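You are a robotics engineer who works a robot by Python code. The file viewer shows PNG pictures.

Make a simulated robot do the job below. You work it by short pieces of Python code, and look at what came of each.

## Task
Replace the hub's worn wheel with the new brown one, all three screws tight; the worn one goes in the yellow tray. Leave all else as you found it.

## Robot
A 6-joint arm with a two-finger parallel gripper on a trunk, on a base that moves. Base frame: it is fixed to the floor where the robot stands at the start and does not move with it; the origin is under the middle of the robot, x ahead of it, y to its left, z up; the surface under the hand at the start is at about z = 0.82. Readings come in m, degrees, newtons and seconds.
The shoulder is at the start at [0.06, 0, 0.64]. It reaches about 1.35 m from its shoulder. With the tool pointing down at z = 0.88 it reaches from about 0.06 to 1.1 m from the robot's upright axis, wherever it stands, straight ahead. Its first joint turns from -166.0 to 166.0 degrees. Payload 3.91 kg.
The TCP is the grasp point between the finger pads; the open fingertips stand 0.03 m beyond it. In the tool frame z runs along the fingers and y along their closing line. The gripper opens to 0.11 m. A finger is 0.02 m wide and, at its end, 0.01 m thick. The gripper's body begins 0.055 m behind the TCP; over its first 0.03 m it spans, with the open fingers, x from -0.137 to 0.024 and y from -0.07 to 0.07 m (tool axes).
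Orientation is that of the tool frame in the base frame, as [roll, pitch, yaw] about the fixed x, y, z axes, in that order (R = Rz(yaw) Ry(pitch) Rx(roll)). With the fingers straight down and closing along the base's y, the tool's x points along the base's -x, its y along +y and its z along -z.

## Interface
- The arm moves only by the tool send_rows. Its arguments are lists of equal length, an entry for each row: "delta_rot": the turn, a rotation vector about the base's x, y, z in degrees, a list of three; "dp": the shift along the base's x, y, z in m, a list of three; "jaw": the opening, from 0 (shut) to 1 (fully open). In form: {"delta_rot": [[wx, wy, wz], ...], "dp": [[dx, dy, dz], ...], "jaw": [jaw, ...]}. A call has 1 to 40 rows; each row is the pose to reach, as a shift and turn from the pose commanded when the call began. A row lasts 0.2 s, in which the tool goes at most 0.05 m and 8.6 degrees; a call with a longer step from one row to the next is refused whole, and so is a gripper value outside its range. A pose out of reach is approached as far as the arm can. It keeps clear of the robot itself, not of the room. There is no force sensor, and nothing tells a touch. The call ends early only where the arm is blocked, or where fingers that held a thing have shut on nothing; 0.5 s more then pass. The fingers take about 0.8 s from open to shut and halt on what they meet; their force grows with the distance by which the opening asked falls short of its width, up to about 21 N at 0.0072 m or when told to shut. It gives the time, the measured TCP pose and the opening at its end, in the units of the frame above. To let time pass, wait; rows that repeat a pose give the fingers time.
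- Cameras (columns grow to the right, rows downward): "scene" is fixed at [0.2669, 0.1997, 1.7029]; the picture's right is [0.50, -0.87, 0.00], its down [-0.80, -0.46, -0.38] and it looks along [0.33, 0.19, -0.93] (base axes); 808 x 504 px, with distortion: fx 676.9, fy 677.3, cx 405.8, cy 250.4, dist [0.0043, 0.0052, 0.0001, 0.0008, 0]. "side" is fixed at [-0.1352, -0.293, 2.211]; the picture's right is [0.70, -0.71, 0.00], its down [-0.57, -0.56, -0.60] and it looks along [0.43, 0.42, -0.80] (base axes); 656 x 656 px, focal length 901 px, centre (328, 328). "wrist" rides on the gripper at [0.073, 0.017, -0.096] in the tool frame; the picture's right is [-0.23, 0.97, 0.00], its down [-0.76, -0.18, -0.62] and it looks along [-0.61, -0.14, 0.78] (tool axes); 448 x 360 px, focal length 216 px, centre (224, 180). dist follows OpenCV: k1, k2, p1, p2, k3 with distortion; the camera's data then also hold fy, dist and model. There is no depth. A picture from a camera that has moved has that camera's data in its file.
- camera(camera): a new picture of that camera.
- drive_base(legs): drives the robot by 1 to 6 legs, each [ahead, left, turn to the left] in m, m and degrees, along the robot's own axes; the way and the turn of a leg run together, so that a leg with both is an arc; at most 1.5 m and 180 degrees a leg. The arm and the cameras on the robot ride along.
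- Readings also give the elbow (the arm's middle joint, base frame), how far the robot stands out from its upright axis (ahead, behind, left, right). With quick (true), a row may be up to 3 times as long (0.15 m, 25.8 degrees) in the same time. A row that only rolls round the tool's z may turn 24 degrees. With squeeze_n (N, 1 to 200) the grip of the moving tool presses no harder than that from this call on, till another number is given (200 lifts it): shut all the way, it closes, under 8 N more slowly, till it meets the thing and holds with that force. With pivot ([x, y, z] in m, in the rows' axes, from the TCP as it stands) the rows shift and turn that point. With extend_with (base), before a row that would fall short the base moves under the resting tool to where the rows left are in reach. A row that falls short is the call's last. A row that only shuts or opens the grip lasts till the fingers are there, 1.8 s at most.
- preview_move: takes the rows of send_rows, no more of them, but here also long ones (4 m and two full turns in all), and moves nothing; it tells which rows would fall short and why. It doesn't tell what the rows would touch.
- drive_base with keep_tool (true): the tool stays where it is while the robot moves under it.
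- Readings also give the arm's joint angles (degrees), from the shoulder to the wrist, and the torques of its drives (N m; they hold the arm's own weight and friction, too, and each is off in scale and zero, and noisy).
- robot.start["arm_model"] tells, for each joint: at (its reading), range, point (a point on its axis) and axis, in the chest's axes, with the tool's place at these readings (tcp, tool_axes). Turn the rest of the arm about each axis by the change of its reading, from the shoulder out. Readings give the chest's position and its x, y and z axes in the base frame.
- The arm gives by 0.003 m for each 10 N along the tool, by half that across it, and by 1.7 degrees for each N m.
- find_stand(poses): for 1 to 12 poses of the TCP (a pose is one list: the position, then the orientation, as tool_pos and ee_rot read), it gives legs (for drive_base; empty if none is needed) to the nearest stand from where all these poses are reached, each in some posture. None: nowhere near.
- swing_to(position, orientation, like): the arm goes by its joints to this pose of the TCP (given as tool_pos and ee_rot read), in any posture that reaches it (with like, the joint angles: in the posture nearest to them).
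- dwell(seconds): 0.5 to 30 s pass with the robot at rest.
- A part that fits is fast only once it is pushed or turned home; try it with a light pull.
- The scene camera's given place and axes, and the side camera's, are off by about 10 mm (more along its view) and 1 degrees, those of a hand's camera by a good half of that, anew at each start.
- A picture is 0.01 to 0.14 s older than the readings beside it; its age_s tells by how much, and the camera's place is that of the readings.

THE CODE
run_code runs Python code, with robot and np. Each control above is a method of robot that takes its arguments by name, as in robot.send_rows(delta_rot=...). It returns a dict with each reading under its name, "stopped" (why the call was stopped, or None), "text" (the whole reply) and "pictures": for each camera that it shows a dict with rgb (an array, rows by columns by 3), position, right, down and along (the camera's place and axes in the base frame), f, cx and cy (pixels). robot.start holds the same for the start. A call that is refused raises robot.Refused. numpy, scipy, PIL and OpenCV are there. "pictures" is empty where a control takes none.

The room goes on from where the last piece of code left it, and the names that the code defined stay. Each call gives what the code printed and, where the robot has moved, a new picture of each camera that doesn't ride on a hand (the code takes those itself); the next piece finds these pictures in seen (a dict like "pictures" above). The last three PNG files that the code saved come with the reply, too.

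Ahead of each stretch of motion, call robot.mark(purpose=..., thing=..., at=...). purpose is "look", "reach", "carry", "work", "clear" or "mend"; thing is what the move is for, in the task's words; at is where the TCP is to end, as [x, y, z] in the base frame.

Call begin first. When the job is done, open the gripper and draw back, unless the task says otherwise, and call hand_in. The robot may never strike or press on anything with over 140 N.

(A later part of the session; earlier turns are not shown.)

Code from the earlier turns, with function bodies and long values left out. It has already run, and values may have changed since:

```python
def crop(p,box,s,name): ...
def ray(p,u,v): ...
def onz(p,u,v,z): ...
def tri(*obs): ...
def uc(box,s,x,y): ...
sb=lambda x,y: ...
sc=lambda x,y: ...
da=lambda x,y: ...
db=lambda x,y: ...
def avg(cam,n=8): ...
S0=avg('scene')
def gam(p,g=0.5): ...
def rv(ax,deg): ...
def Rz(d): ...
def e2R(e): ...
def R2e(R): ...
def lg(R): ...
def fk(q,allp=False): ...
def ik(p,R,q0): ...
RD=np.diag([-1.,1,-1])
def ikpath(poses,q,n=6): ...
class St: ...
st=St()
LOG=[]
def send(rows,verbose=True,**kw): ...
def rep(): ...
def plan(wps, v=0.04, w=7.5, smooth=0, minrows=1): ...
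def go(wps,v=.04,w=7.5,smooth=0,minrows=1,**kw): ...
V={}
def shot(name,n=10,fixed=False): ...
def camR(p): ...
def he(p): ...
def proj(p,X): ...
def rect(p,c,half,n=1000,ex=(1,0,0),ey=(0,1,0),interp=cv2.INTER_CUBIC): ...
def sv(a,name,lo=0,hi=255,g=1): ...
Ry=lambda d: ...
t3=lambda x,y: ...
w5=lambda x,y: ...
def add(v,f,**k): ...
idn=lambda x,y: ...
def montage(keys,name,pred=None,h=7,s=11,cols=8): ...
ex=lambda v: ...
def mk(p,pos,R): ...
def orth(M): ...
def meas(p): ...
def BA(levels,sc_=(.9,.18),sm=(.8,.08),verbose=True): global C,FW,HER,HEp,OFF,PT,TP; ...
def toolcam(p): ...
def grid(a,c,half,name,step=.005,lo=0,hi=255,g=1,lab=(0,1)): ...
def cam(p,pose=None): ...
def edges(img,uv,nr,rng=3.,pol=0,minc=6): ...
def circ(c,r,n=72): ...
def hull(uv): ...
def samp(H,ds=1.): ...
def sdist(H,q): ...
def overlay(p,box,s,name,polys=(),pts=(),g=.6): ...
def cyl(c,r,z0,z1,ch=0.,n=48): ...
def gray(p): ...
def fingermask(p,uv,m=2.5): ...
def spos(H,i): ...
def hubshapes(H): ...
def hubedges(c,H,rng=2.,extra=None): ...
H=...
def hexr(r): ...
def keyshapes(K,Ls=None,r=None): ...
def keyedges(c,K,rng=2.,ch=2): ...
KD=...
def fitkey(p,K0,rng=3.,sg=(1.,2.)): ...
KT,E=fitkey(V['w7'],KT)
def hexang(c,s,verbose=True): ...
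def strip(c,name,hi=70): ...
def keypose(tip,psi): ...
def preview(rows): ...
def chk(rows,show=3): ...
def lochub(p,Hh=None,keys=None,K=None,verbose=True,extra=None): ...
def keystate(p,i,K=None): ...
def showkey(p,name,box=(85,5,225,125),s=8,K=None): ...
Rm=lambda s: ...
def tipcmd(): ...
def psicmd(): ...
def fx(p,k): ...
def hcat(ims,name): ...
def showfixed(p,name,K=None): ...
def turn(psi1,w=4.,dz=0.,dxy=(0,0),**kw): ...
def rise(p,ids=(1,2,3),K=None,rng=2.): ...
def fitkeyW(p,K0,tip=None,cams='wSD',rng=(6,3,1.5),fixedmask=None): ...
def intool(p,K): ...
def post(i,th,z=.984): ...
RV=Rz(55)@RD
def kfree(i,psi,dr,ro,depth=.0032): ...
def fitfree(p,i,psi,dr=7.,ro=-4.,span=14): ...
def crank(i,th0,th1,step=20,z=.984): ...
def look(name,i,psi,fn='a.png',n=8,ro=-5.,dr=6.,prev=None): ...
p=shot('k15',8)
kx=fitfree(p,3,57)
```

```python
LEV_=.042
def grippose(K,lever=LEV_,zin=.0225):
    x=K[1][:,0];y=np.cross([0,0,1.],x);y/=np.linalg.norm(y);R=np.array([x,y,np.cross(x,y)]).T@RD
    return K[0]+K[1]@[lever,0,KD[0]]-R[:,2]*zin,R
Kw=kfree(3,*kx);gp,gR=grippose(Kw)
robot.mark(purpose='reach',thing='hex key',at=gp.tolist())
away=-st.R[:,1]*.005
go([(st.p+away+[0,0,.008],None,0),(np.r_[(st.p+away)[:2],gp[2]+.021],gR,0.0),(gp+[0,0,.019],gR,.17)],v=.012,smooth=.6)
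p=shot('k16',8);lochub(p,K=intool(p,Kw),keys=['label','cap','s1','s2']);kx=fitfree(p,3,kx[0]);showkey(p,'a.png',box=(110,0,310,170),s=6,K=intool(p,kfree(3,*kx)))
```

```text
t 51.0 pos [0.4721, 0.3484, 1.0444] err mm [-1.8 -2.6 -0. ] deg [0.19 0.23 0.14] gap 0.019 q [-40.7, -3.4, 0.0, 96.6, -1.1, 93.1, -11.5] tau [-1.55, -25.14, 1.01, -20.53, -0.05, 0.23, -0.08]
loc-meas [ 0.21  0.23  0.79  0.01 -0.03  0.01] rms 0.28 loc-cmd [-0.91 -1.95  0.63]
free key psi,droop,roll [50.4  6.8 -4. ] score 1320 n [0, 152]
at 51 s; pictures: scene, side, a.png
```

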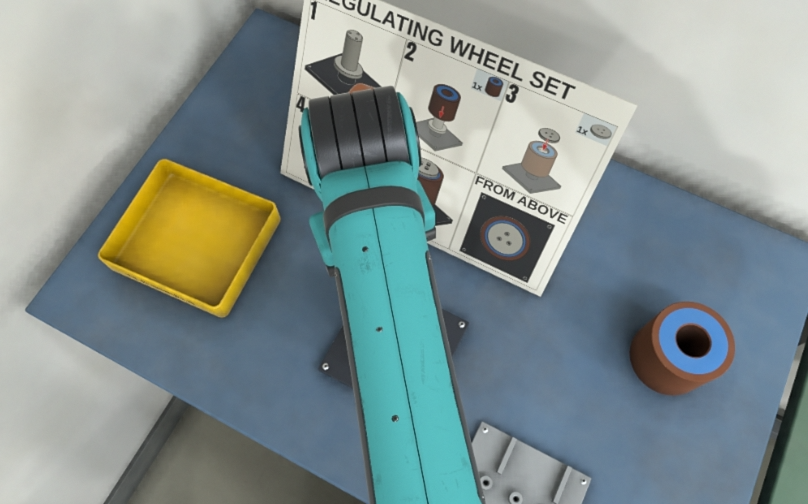

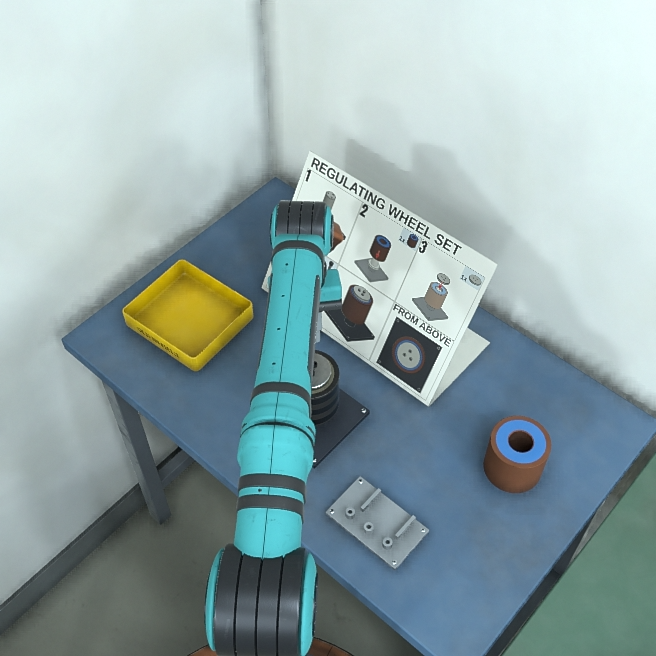

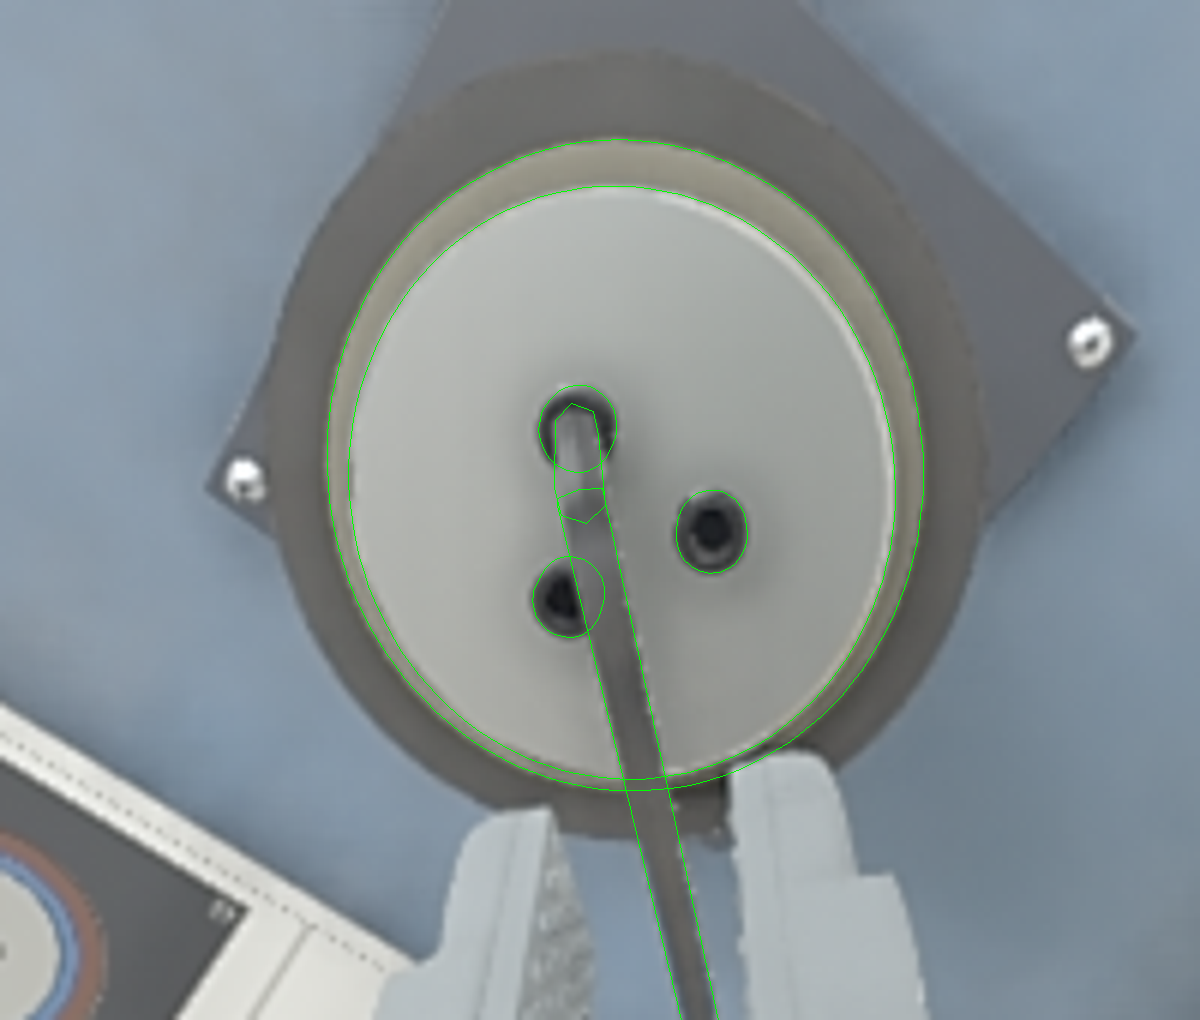

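```python
def regrip(i,kx,p,name):
    global KT
    psi=kx[0]-kx[2]*.7;Kg=kfree(i,psi,kx[1],0);gp,gR=grippose(Kg);off=p['loc'][0]-p['cp']
    robot.mark(purpose='reach',thing='hex key',at=gp.tolist())
    rows=plan([(gp-off,gR,.13)],v=.008);rows.append((rows[-1][0],gR,0));send(rows)
    p=shot(name,8);lochub(p,K=intool(p,Kg),keys=[k for k in('label','cap','s1','s2','s3') if k!='s%d'%i])
    Kt=intool(p,Kg);print('tip in tool',Kt[0],lg(Kt[1]@RD.T))
    KT=(Kt[0]*[1,0,1],Ry(lg(Kt[1]@RD.T)[1])@RD);return p
p=regrip(3,kx,p,'k17');showkey(p,'a.png',box=(150,20,270,150),s=8)
t=tipcmd();ps=psicmd()
robot.mark(purpose='carry',thing='hex key',at=keypose(spos(H,1),3)[0].tolist())
go([(*keypose(t,ps),0),(*keypose(t+[0,0,.010],ps),0)],v=.004,w=3.5)
p=shot('k18',10);lochub(p,K=KT,keys=['label','cap','s1','s2']);keystate(p,3);showkey(p,'b.png',box=(150,20,270,150),s=8);overlay(p,(170,35,240,110),14,'c.png')
```

```text
t 52.5 pos [0.4742, 0.3478, 1.0261] err mm [-1.8 -4.6  1.5] deg [ 0.28  0.29 -0.19] gap 0.0042 q [-40.6, -3.1, 0.0, 98.3, -1.2, 91.4, -12.4] tau [-0.36, -24.12, 1.49, -22.07, -0.13, 0.19, -0.22]
loc-meas [-0.35  1.45  0.24  0.01 -0.01  0.  ] rms 0.26 loc-cmd [-0.95 -2.92  1.3 ]
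tip in tool [0.0411 0.0001 0.056 ] [ 0.3604  0.0194 -0.1043]
t 53.9 pos [0.4718, 0.3464, 1.041] err mm [-0.4 -0.8  1.1] deg [-0.02  0.01 -0.14] gap 0.0042 q [-40.1, -5.9, 0.0, 99.3, -0.1, 86.5, -12.9] tau [-2.21, -22.61, 1.19, -22.34, 0.02, 0.2, -0.12]
loc-meas [-0.91 -1.11  0.08 -0.02  0.01  0.  ] rms 0.26 loc-cmd [-0.44 -1.54  1.15]
tip-screw mm [0.74 0.89 6.71] psi 53.0 lean [0. 0.]
at 54 s; pictures: scene, side, a.png, b.png, c.png
```

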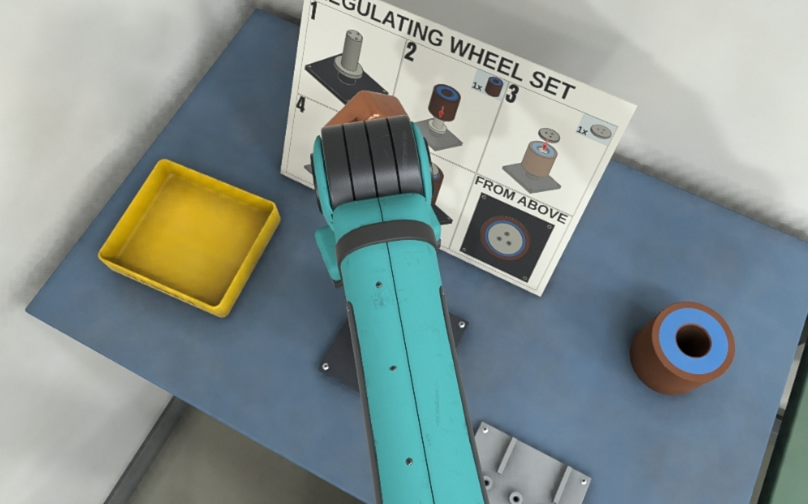

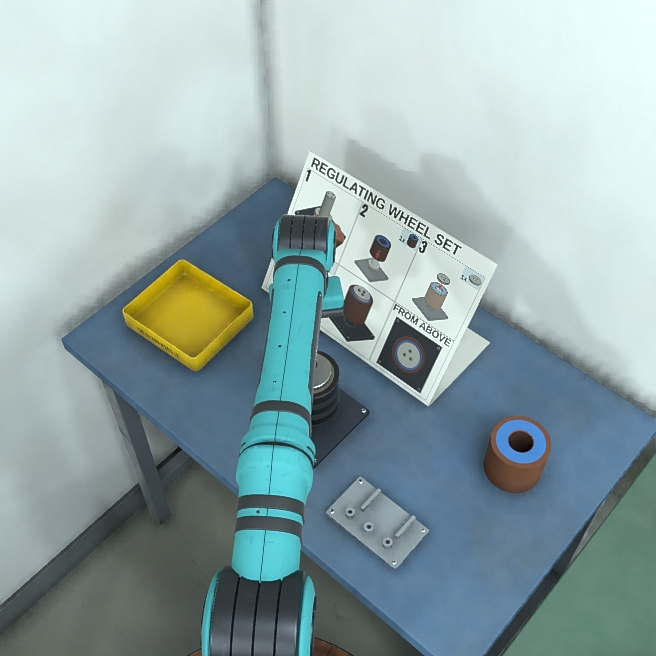

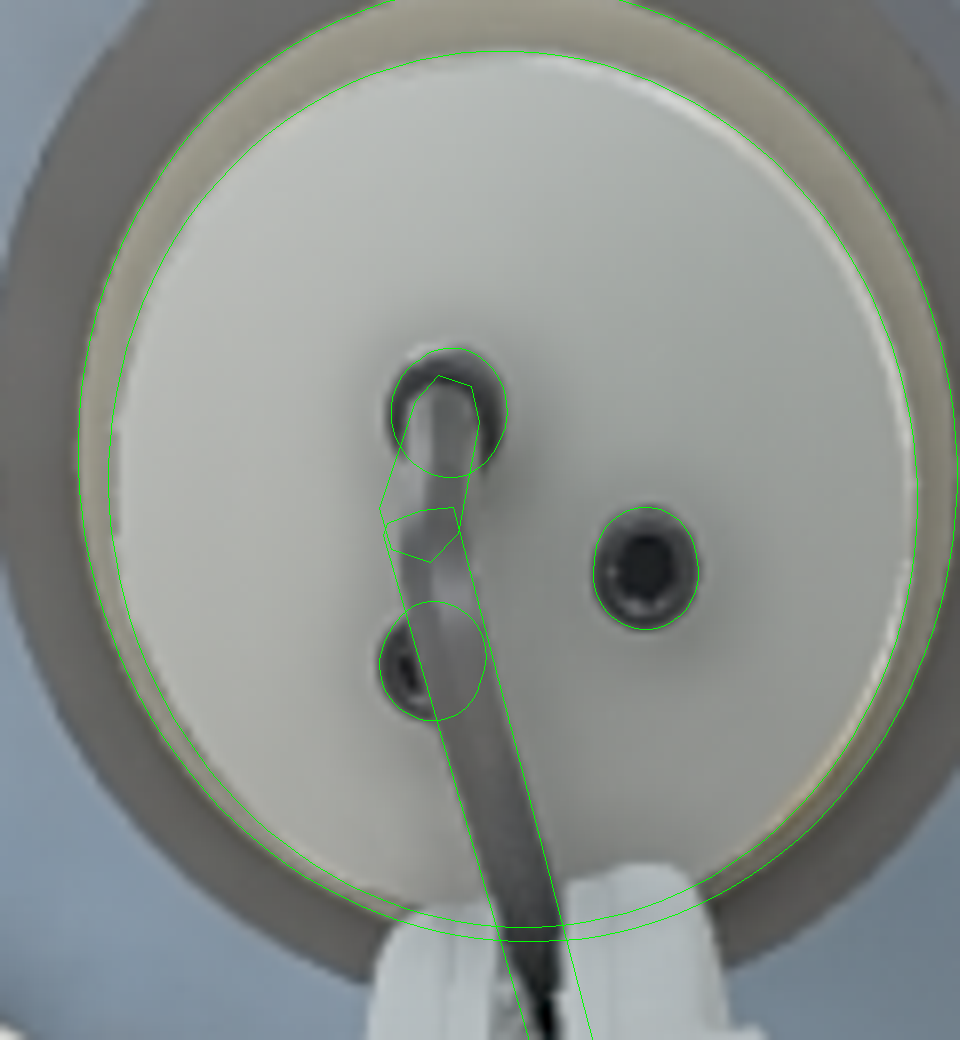

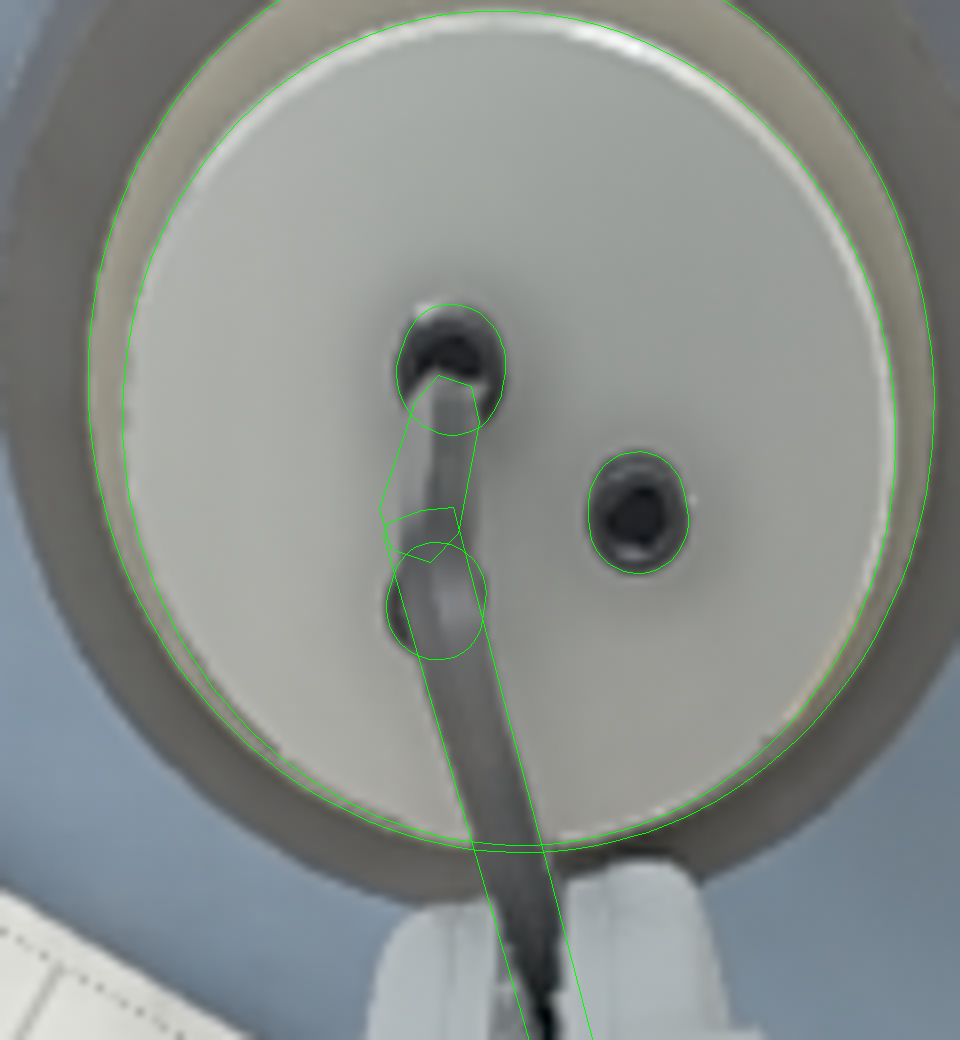

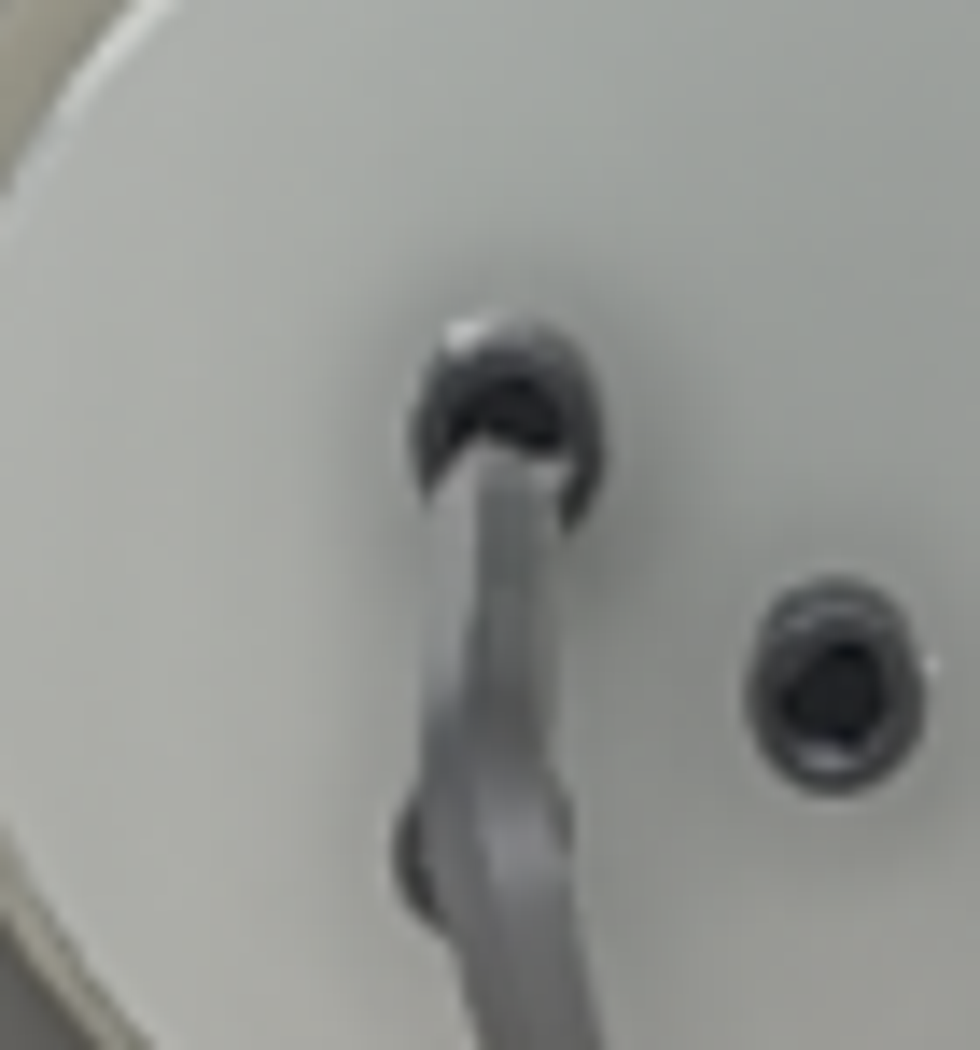

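```python
BIAS=np.array([-.00025,-.00025,0]);cnt=[18]
def nm(): cnt[0]+=1;return 'k%d'%cnt[0]
def KEYS(): return ['label','cap']+['s%d'%i for i in(1,2,3) if H.get('u%d'%i,0)<.001]
def see(i,n=8): p=shot(nm(),n);lochub(p,K=KT,keys=KEYS());tip,psi=keystate(p,i);return p,tip
def hover(i,psi,h=.005,via=()):
    tg=spos(H,i)+BIAS;off=np.array([-.0006,-.001,.001])
    robot.mark(purpose='carry',thing='hex key',at=keypose(tg,psi)[0].tolist())
    rows=plan(list(via)+[(*keypose(tg-off+[0,0,h+.004],psi),0)],v=.02,w=8,smooth=1 if via else 0);rows.append((*keypose(tg-off+[0,0,h],psi),0));send(rows);return see(i)
def insert(i,psi,tip,depth=.0038):
    tg=spos(H,i)+BIAS;robot.mark(purpose='work',thing='screw',at=keypose(tg-[0,0,.003],psi)[0].tolist())
    for k in range(4):
        e=tg-tip
        if np.linalg.norm(e[:2])<.0007 and -e[2]<.0035: break
        go([(*keypose(tipcmd()+e+[0,0,.0015],psi),0)],v=.002,minrows=2);p,tip=see(i)
    else: return p,tip
    go([(*keypose(tipcmd()+e+[0,0,.0003],psi),0),(*keypose(tipcmd()+e-[0,0,depth],psi),0)],v=.002)
    return see(i)
p,tip=hover(1,3);showkey(p,'a.png',box=(150,20,270,150),s=7)
p,tip=insert(1,3,tip);showkey(p,'b.png',box=(150,20,270,150),s=7)
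```

```text
t 56.1 pos [0.4866, 0.3336, 1.0361] err mm [ 0.  -2.   0.8] deg [0.2  0.03 0.1 ] gap 0.0042 q [-38.1, -5.5, 0.0, 99.5, 0.1, 85.8, 35.0] tau [-0.69, -22.4, 1.1, -21.84, -0.02, 0.03, -0.13]
loc-meas [-0.59  0.8  -0.01 -0.   -0.02 -0.  ] rms 0.29 loc-cmd [-0.22 -0.93  1.23]
tip-screw mm [ 0.07 -0.11  5.27] psi 3.2 lean [ 0.1 -0.2]
t 56.7 pos [0.4864, 0.3345, 1.0323] err mm [ 0.1 -1.   0.8] deg [0.2  0.03 0.1 ] gap 0.0042 q [-38.1, -5.5, 0.0, 99.8, 0.1, 85.5, 35.0] tau [-2.13, -22.76, 1.31, -21.61, -0.2, 0.01, -0.07]
loc-meas [-0.26  0.47  0.57  0.   -0.02  0.  ] rms 0.27 loc-cmd [-0.21 -0.77  2.13]
tip-screw mm [-0.22 -0.1   2.38] psi 3.1 lean [ 0.  -0.2]
t 57.8 pos [0.4865, 0.3336, 1.0276] err mm [ 0.3 -1.8  2.3] deg [0.3  0.04 0.1 ] gap 0.0042 q [-38.1, -5.5, 0.0, 100.3, 0.2, 85.0, 35.0] tau [-3.06, -20.57, 1.43, -16.11, 0.39, 1.09, -0.19]
loc-meas [-0.87  1.03  0.17 -0.01 -0.02 -0.01] rms 0.26 loc-cmd [-0.35 -0.79  3.57]
tip-screw mm [-0.44 -0.16 -2.32] psi 3.1 lean [ 0.1 -0.3]
at 58 s; pictures: scene, side, a.png, b.png
```

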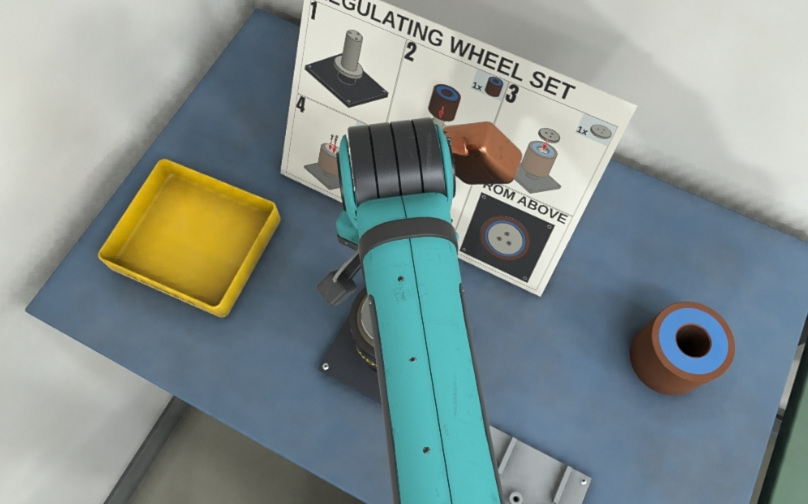

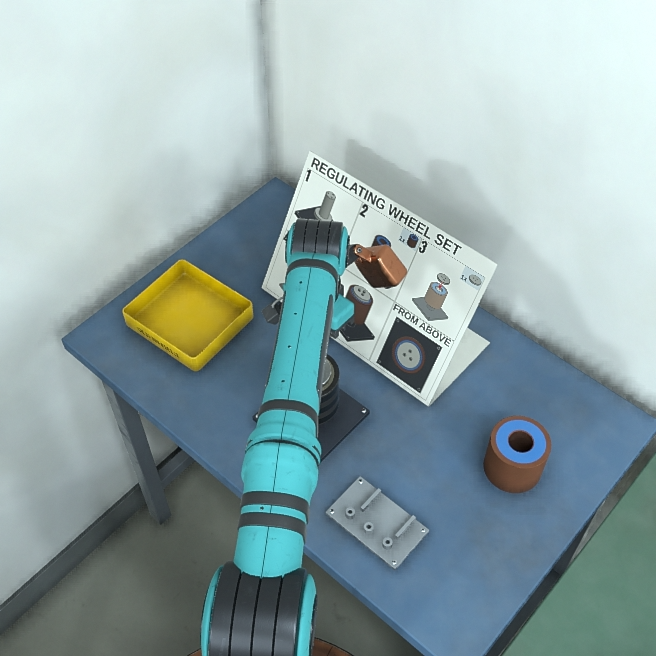

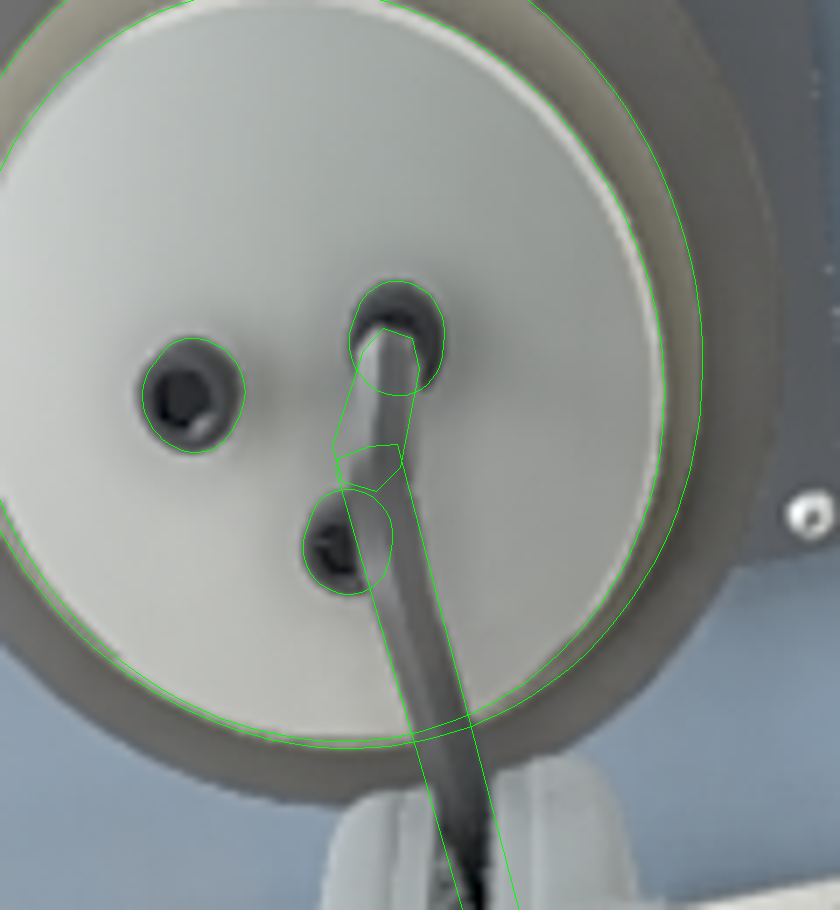

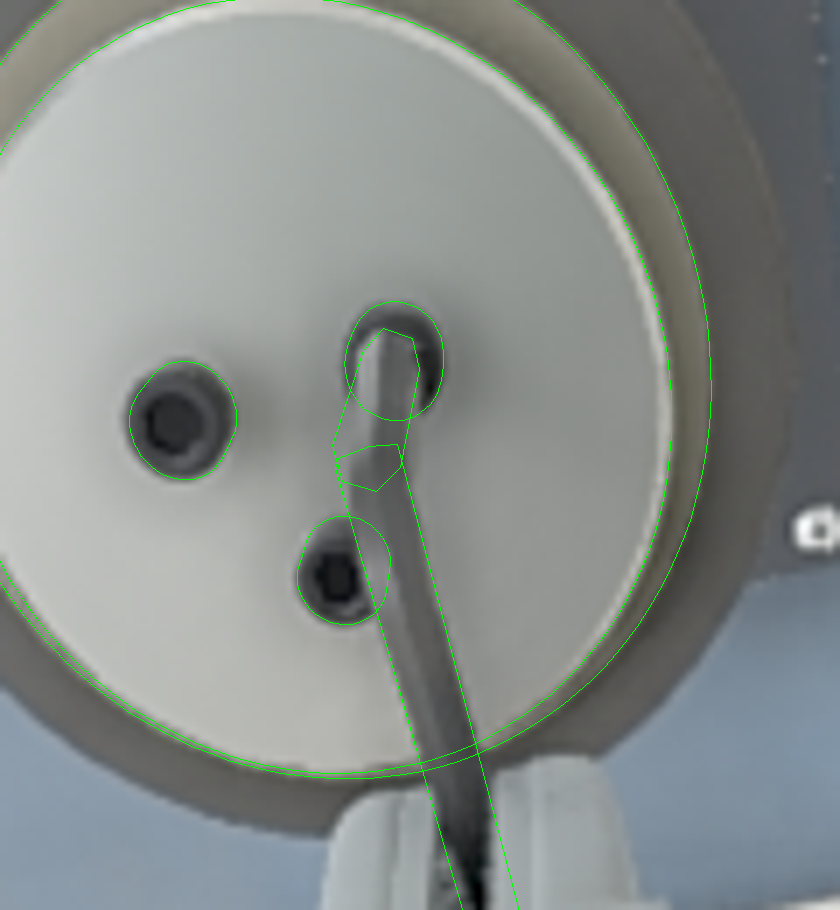

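```python
def wrench(r,r0,pt):
    _,_,J=fk(r['joint angles'],True);idx=[0,1,3,4,5,6];sg=np.array([.8,1.,.5,.12,.12,.08])
    A=np.array([np.cross(J[i][1],pt-J[i][0]) for i in idx]);d=-(np.array(r['joint torques'])-np.array(r0['joint torques']))[idx]
    return np.linalg.lstsq(A/sg[:,None],d/sg,rcond=None)[0]
print('force on tool',wrench(LOG[-1][2],LOG[-2][2],tip))
hcat([overlay(V[k],(185,50,230,110),10,None,[hull(proj(toolcam(p),keyshapes(KT)['short'][:6]))]) for k in('k17','k20','k21')],'a.png')
hcat([overlay(V[k],(185,90,235,160),9,None) for k in('k17','k20','k21')],'b.png')
for k in('k18','k19','k20','k21'): print(rise(V[k],K=KT))
```

```text
force on tool [5.7983 0.9382 7.9253]
{1: np.float64(0.12), 2: 0.0, 3: np.float64(4.24)}
{1: np.float64(0.07), 2: np.float64(0.76), 3: np.float64(4.17)}
{1: np.float64(0.32), 2: np.float64(0.46), 3: np.float64(3.83)}
{1: np.float64(0.8), 2: np.float64(0.64), 3: np.float64(4.01)}
at 58 s; pictures: a.png, b.png
```

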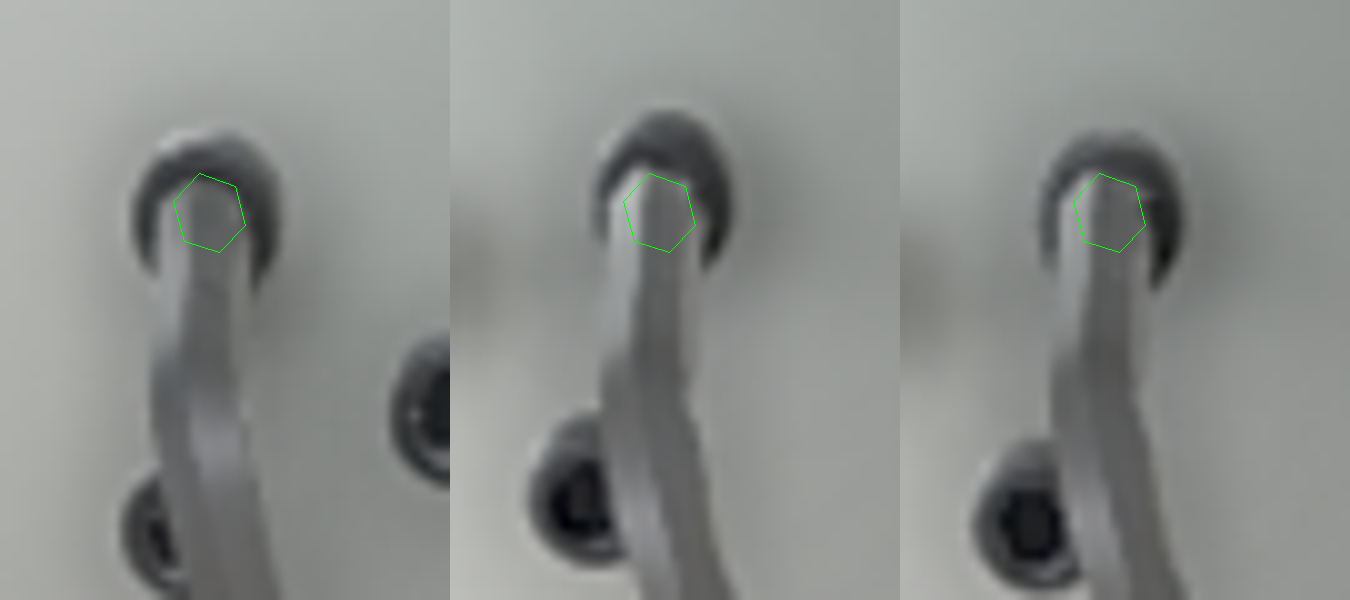

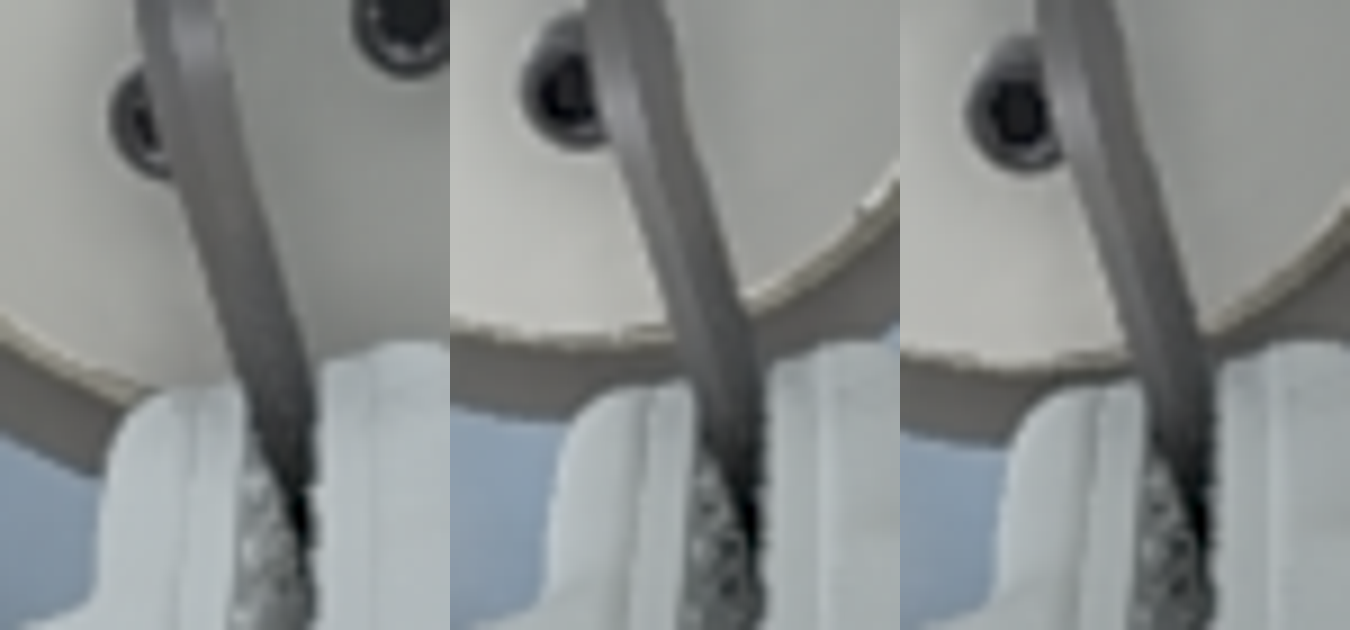

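```python
turn(13,3.5,dxy=(.0004,0));p,tip=see(1,4);print(wrench(LOG[-1][2],LOG[-3][2],tip))
turn(21,4);p,tip=see(1,4);print(wrench(LOG[-1][2],LOG[-4][2],tip));showkey(p,'a.png',box=(150,20,270,150),s=7)
```

```text
t 59.0 pos [0.4862, 0.3417, 1.0262] err mm [ 0.6 -0.8  0.9] deg [-0.25 -0.24  0.1 ] gap 0.0042 q [-39.0, -5.1, 0.0, 100.0, -0.3, 84.9, 25.8] tau [-2.34, -23.41, 0.98, -20.35, 0.41, 0.6, -0.14]
loc-meas [-0.87  0.88  0.68 -0.    0.   -0.01] rms 0.28 loc-cmd [-0.43 -0.16  2.39]
tip-screw mm [ 0.21 -0.07 -3.68] psi 13.1 lean [-0.2  0.3]
[ 3.2636 -0.091   1.0006]
t 60.1 pos [0.4838, 0.3482, 1.0279] err mm [-0.2  0.3  2.6] deg [ 0.06 -0.17 -0.1 ] gap 0.0042 q [-39.4, -4.9, 0.0, 99.8, 0.0, 84.9, 18.4] tau [-1.79, -22.41, 1.69, -21.54, -0.02, 0.08, -0.13]
loc-meas [-0.85 -0.57  0.18  0.01  0.01 -0.01] rms 0.31 loc-cmd [-0.42 -0.41  2.3 ]
tip-screw mm [ 0.09  0.13 -3.75] psi 21.0 lean [-0.1 -0.1]
[ 0.5293 -0.2143  0.1278]
at 60 s; pictures: scene, side, a.png
```

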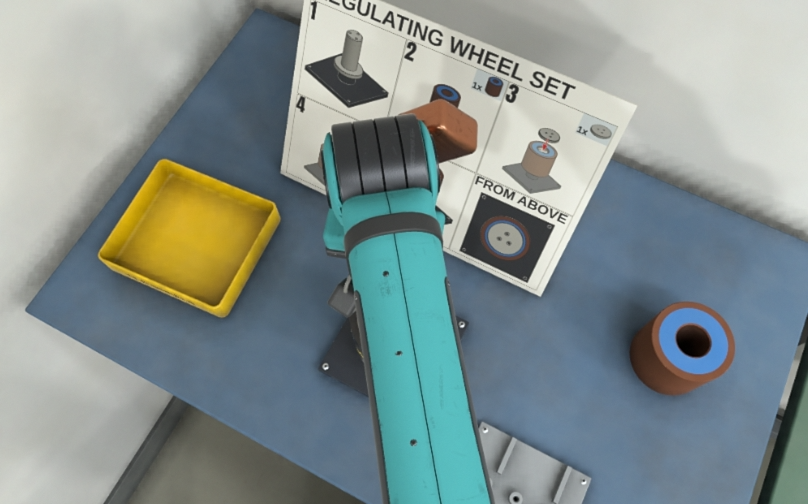

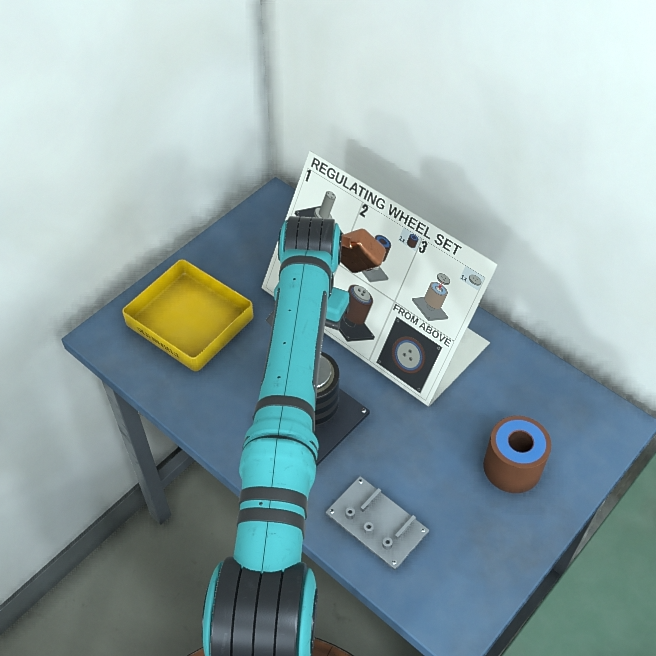

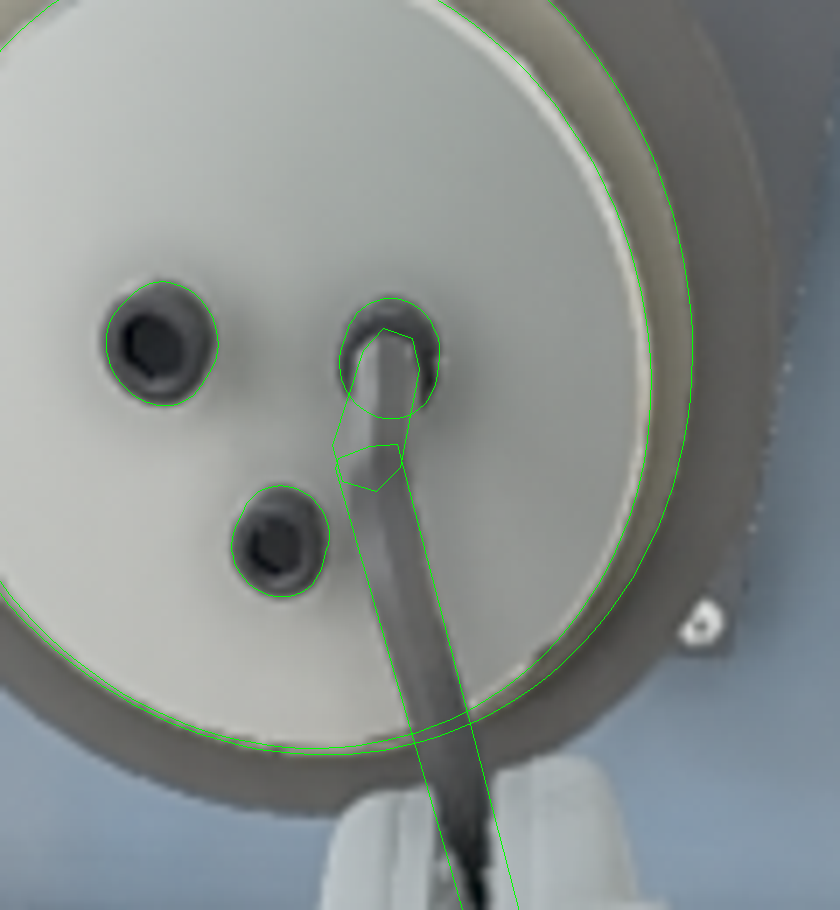

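```python
turn(33,4,dz=-.0012);p,tip=see(1,4);print(wrench(LOG[-1][2],LOG[-2][2],tip))
```

```text
t 61.4 pos [0.4793, 0.3542, 1.0267] err mm [-0.8 -1.4  2.6] deg [-0.04 -0.12  0.1 ] gap 0.0042 q [-40.4, -4.7, 0.0, 99.6, -0.2, 85.0, 7.3] tau [-3.02, -22.36, 0.76, -19.98, 0.34, 0.84, 0.04]
loc-meas [ 0.2   1.06 -0.09  0.02  0.   -0.02] rms 0.26 loc-cmd [-0.56 -0.03  3.11]
tip-screw mm [-0.1   0.21 -4.  ] psi 33.1 lean [-0.   0.1]
[3.3852 0.7647 1.5841]
at 61 s; pictures: scene, side
```

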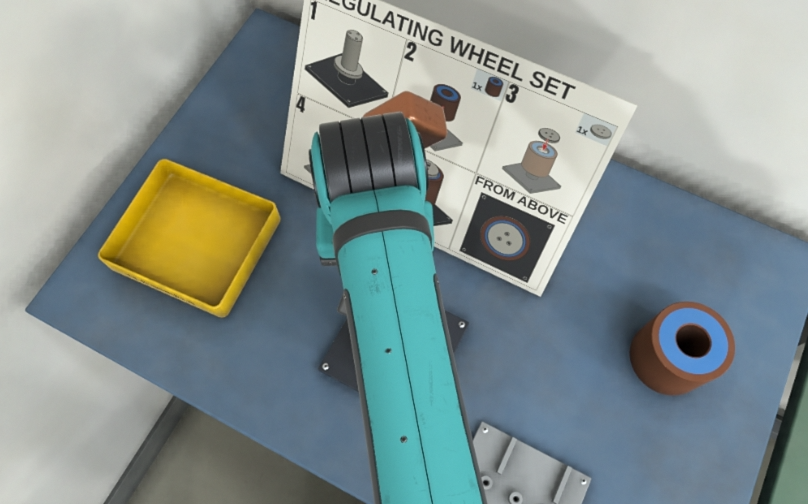

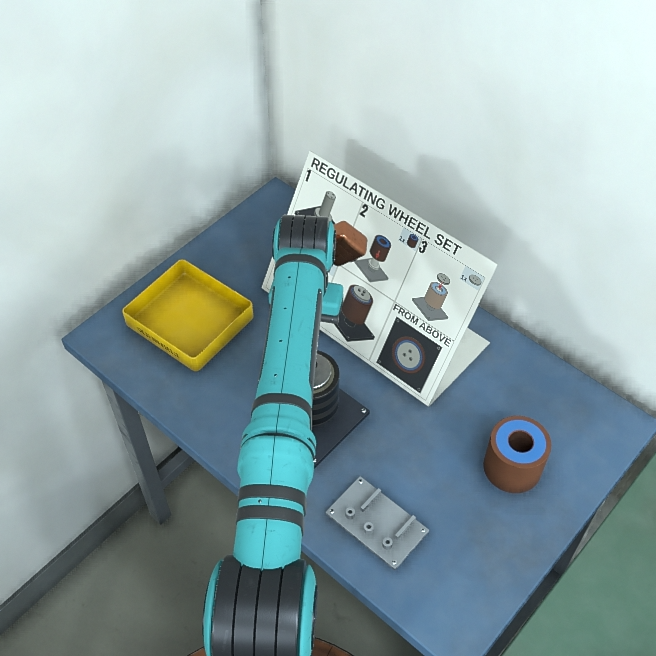

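```python
def keyposeD(tip,psi,dr):
    R=Rz(psi)@Ry(dr)@KT[1].T;return np.array(tip)-R@KT[0],R
def turn_release(psi1,dz=0.):
    t=tipcmd();a=psicmd();n=max(2,int(np.ceil(abs(psi1-a)/6)))
    rows=[(*keyposeD(t+[0,0,dz*s],a+(psi1-a)*s,6*np.clip(1-(1-s)*n/3,0,1)),0) for s in np.linspace(0,1,n+1)[1:]]
    robot.mark(purpose='work',thing='screw',at=rows[-1][0].tolist());send(rows)
    robot.mark(purpose='clear',thing='hex key',at=st.p.tolist());go([(None,None,.13)])
def hop(i,psi,sgn):
    th=psi-sgn*27;robot.mark(purpose='reach',thing='hex key',at=post(i,th).tolist())
    z=st.p[2]+.018
    go([(st.p+[0,0,.016],None,.13),(np.r_[post(i,th)[:2],z],RV,0),(post(i,th),RV,0)],v=.012,smooth=.5);return th
turn_release(58,.0004)
p=shot(nm(),6);lochub(p,K=KT,keys=KEYS());kx=fitfree(p,1,58,ro=0);showkey(p,'a.png',box=(150,20,270,150),s=7,K=intool(p,kfree(1,*kx)))
```

```text
t 62.8 pos [0.4695, 0.3705, 1.023] err mm [-0.9 -2.4  3.1] deg [ 0.51 -0.09 -0.02] gap 0.0042 q [-42.7, -2.6, 0.0, 97.9, -1.3, 89.9, -15.2] tau [-1.11, -24.84, 0.84, -19.68, -0.19, 1.08, -0.17]
t 63.4 pos [0.4693, 0.3706, 1.0224] err mm [-1.1 -2.3  2.5] deg [0.34 0.02 0.08] gap 0.0141 q [-42.7, -2.5, 0.0, 98.1, -1.4, 89.9, -15.3] tau [-1.51, -25.46, 0.88, -22.04, -0.2, 0.45, -0.18]
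loc-meas [-0.1   0.53 -0.46  0.05 -0.05  0.01] rms 0.31 loc-cmd [-0.91 -2.06  2.01]
free key psi,droop,roll [59.   8.8  1.9] score 924 n [2, 99]
at 63 s; pictures: scene, side, a.png
```

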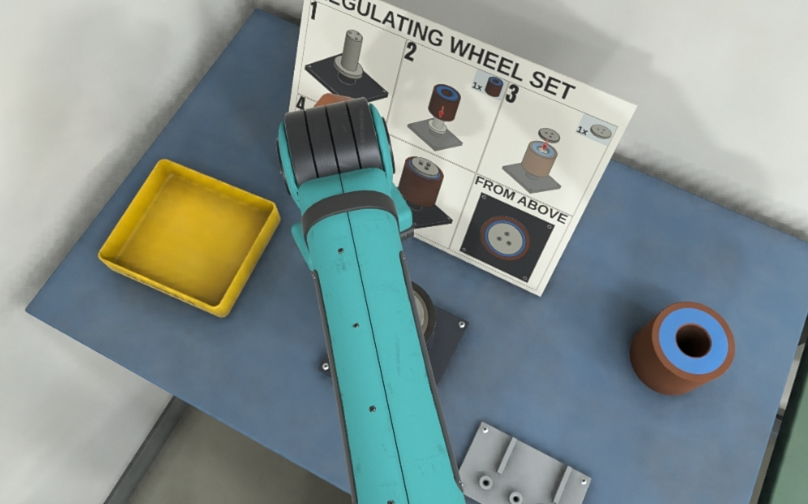

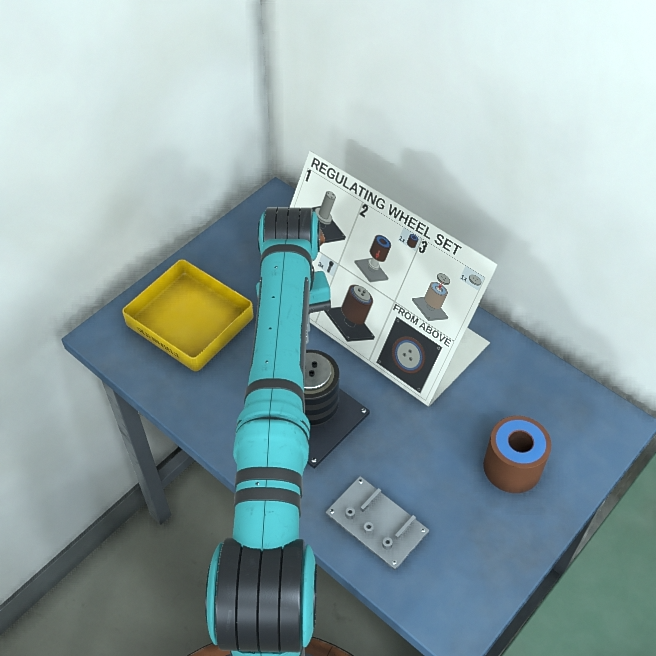

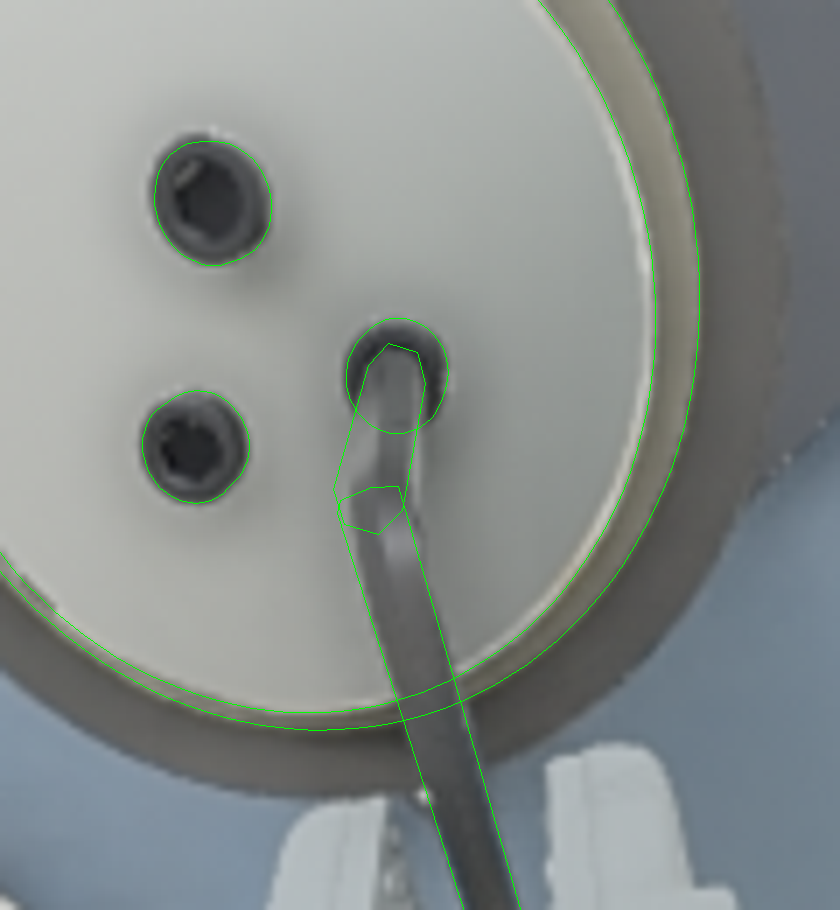

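```python
th=hop(1,58,1)
def crank(i,th0,th1,step=24,z=.984,lead=0):
    sg=np.sign(th1-th0);T=[th0+sg*t for t in (8,16,26,40)[:lead]];a=T[-1] if T else th0
    n=int(np.ceil(abs(th1-sg*10-a)/step));T+=list(np.linspace(a,th1-sg*10,n+1)[1:])+[th1]
    robot.mark(purpose='work',thing='screw',at=post(i,th1,z).tolist())
    return send([(post(i,t,z),st.R,0) for t in T])
crank(1,th,150,20,lead=4);H['u1']=.0004
p=look(nm(),1,167,ro=-6)
```

```text
t 65.1 pos [0.4852, 0.3555, 1.0164] err mm [-1.1 -2.   2.4] deg [ 0.02 -0.14  0.2 ] gap 0.0 q [-40.0, -4.3, 0.0, 100.3, -0.1, 83.7, -15.2] tau [-1.82, -23.83, 1.49, -22.19, -0.16, 0.04, -0.18]
t 67.3 pos [0.4028, 0.357, 1.0158] err mm [-0.8  0.3  1.8] deg [ 0.11 -0.2   0.2 ] gap 0.0 q [-46.3, -10.0, 0.0, 105.8, -0.1, 83.9, -8.9] tau [-1.1, -17.58, 1.03, -21.31, -0.04, 0.18, -0.14]
loc-meas [-0.54  0.42 -0.71  0.01  0.01 -0.02] rms 0.21 loc-cmd [-1.14  0.6   1.52]
rise {1: 0.46, 2: 0.15, 3: 3.53}
at 67 s; pictures: scene, side, a.png
```

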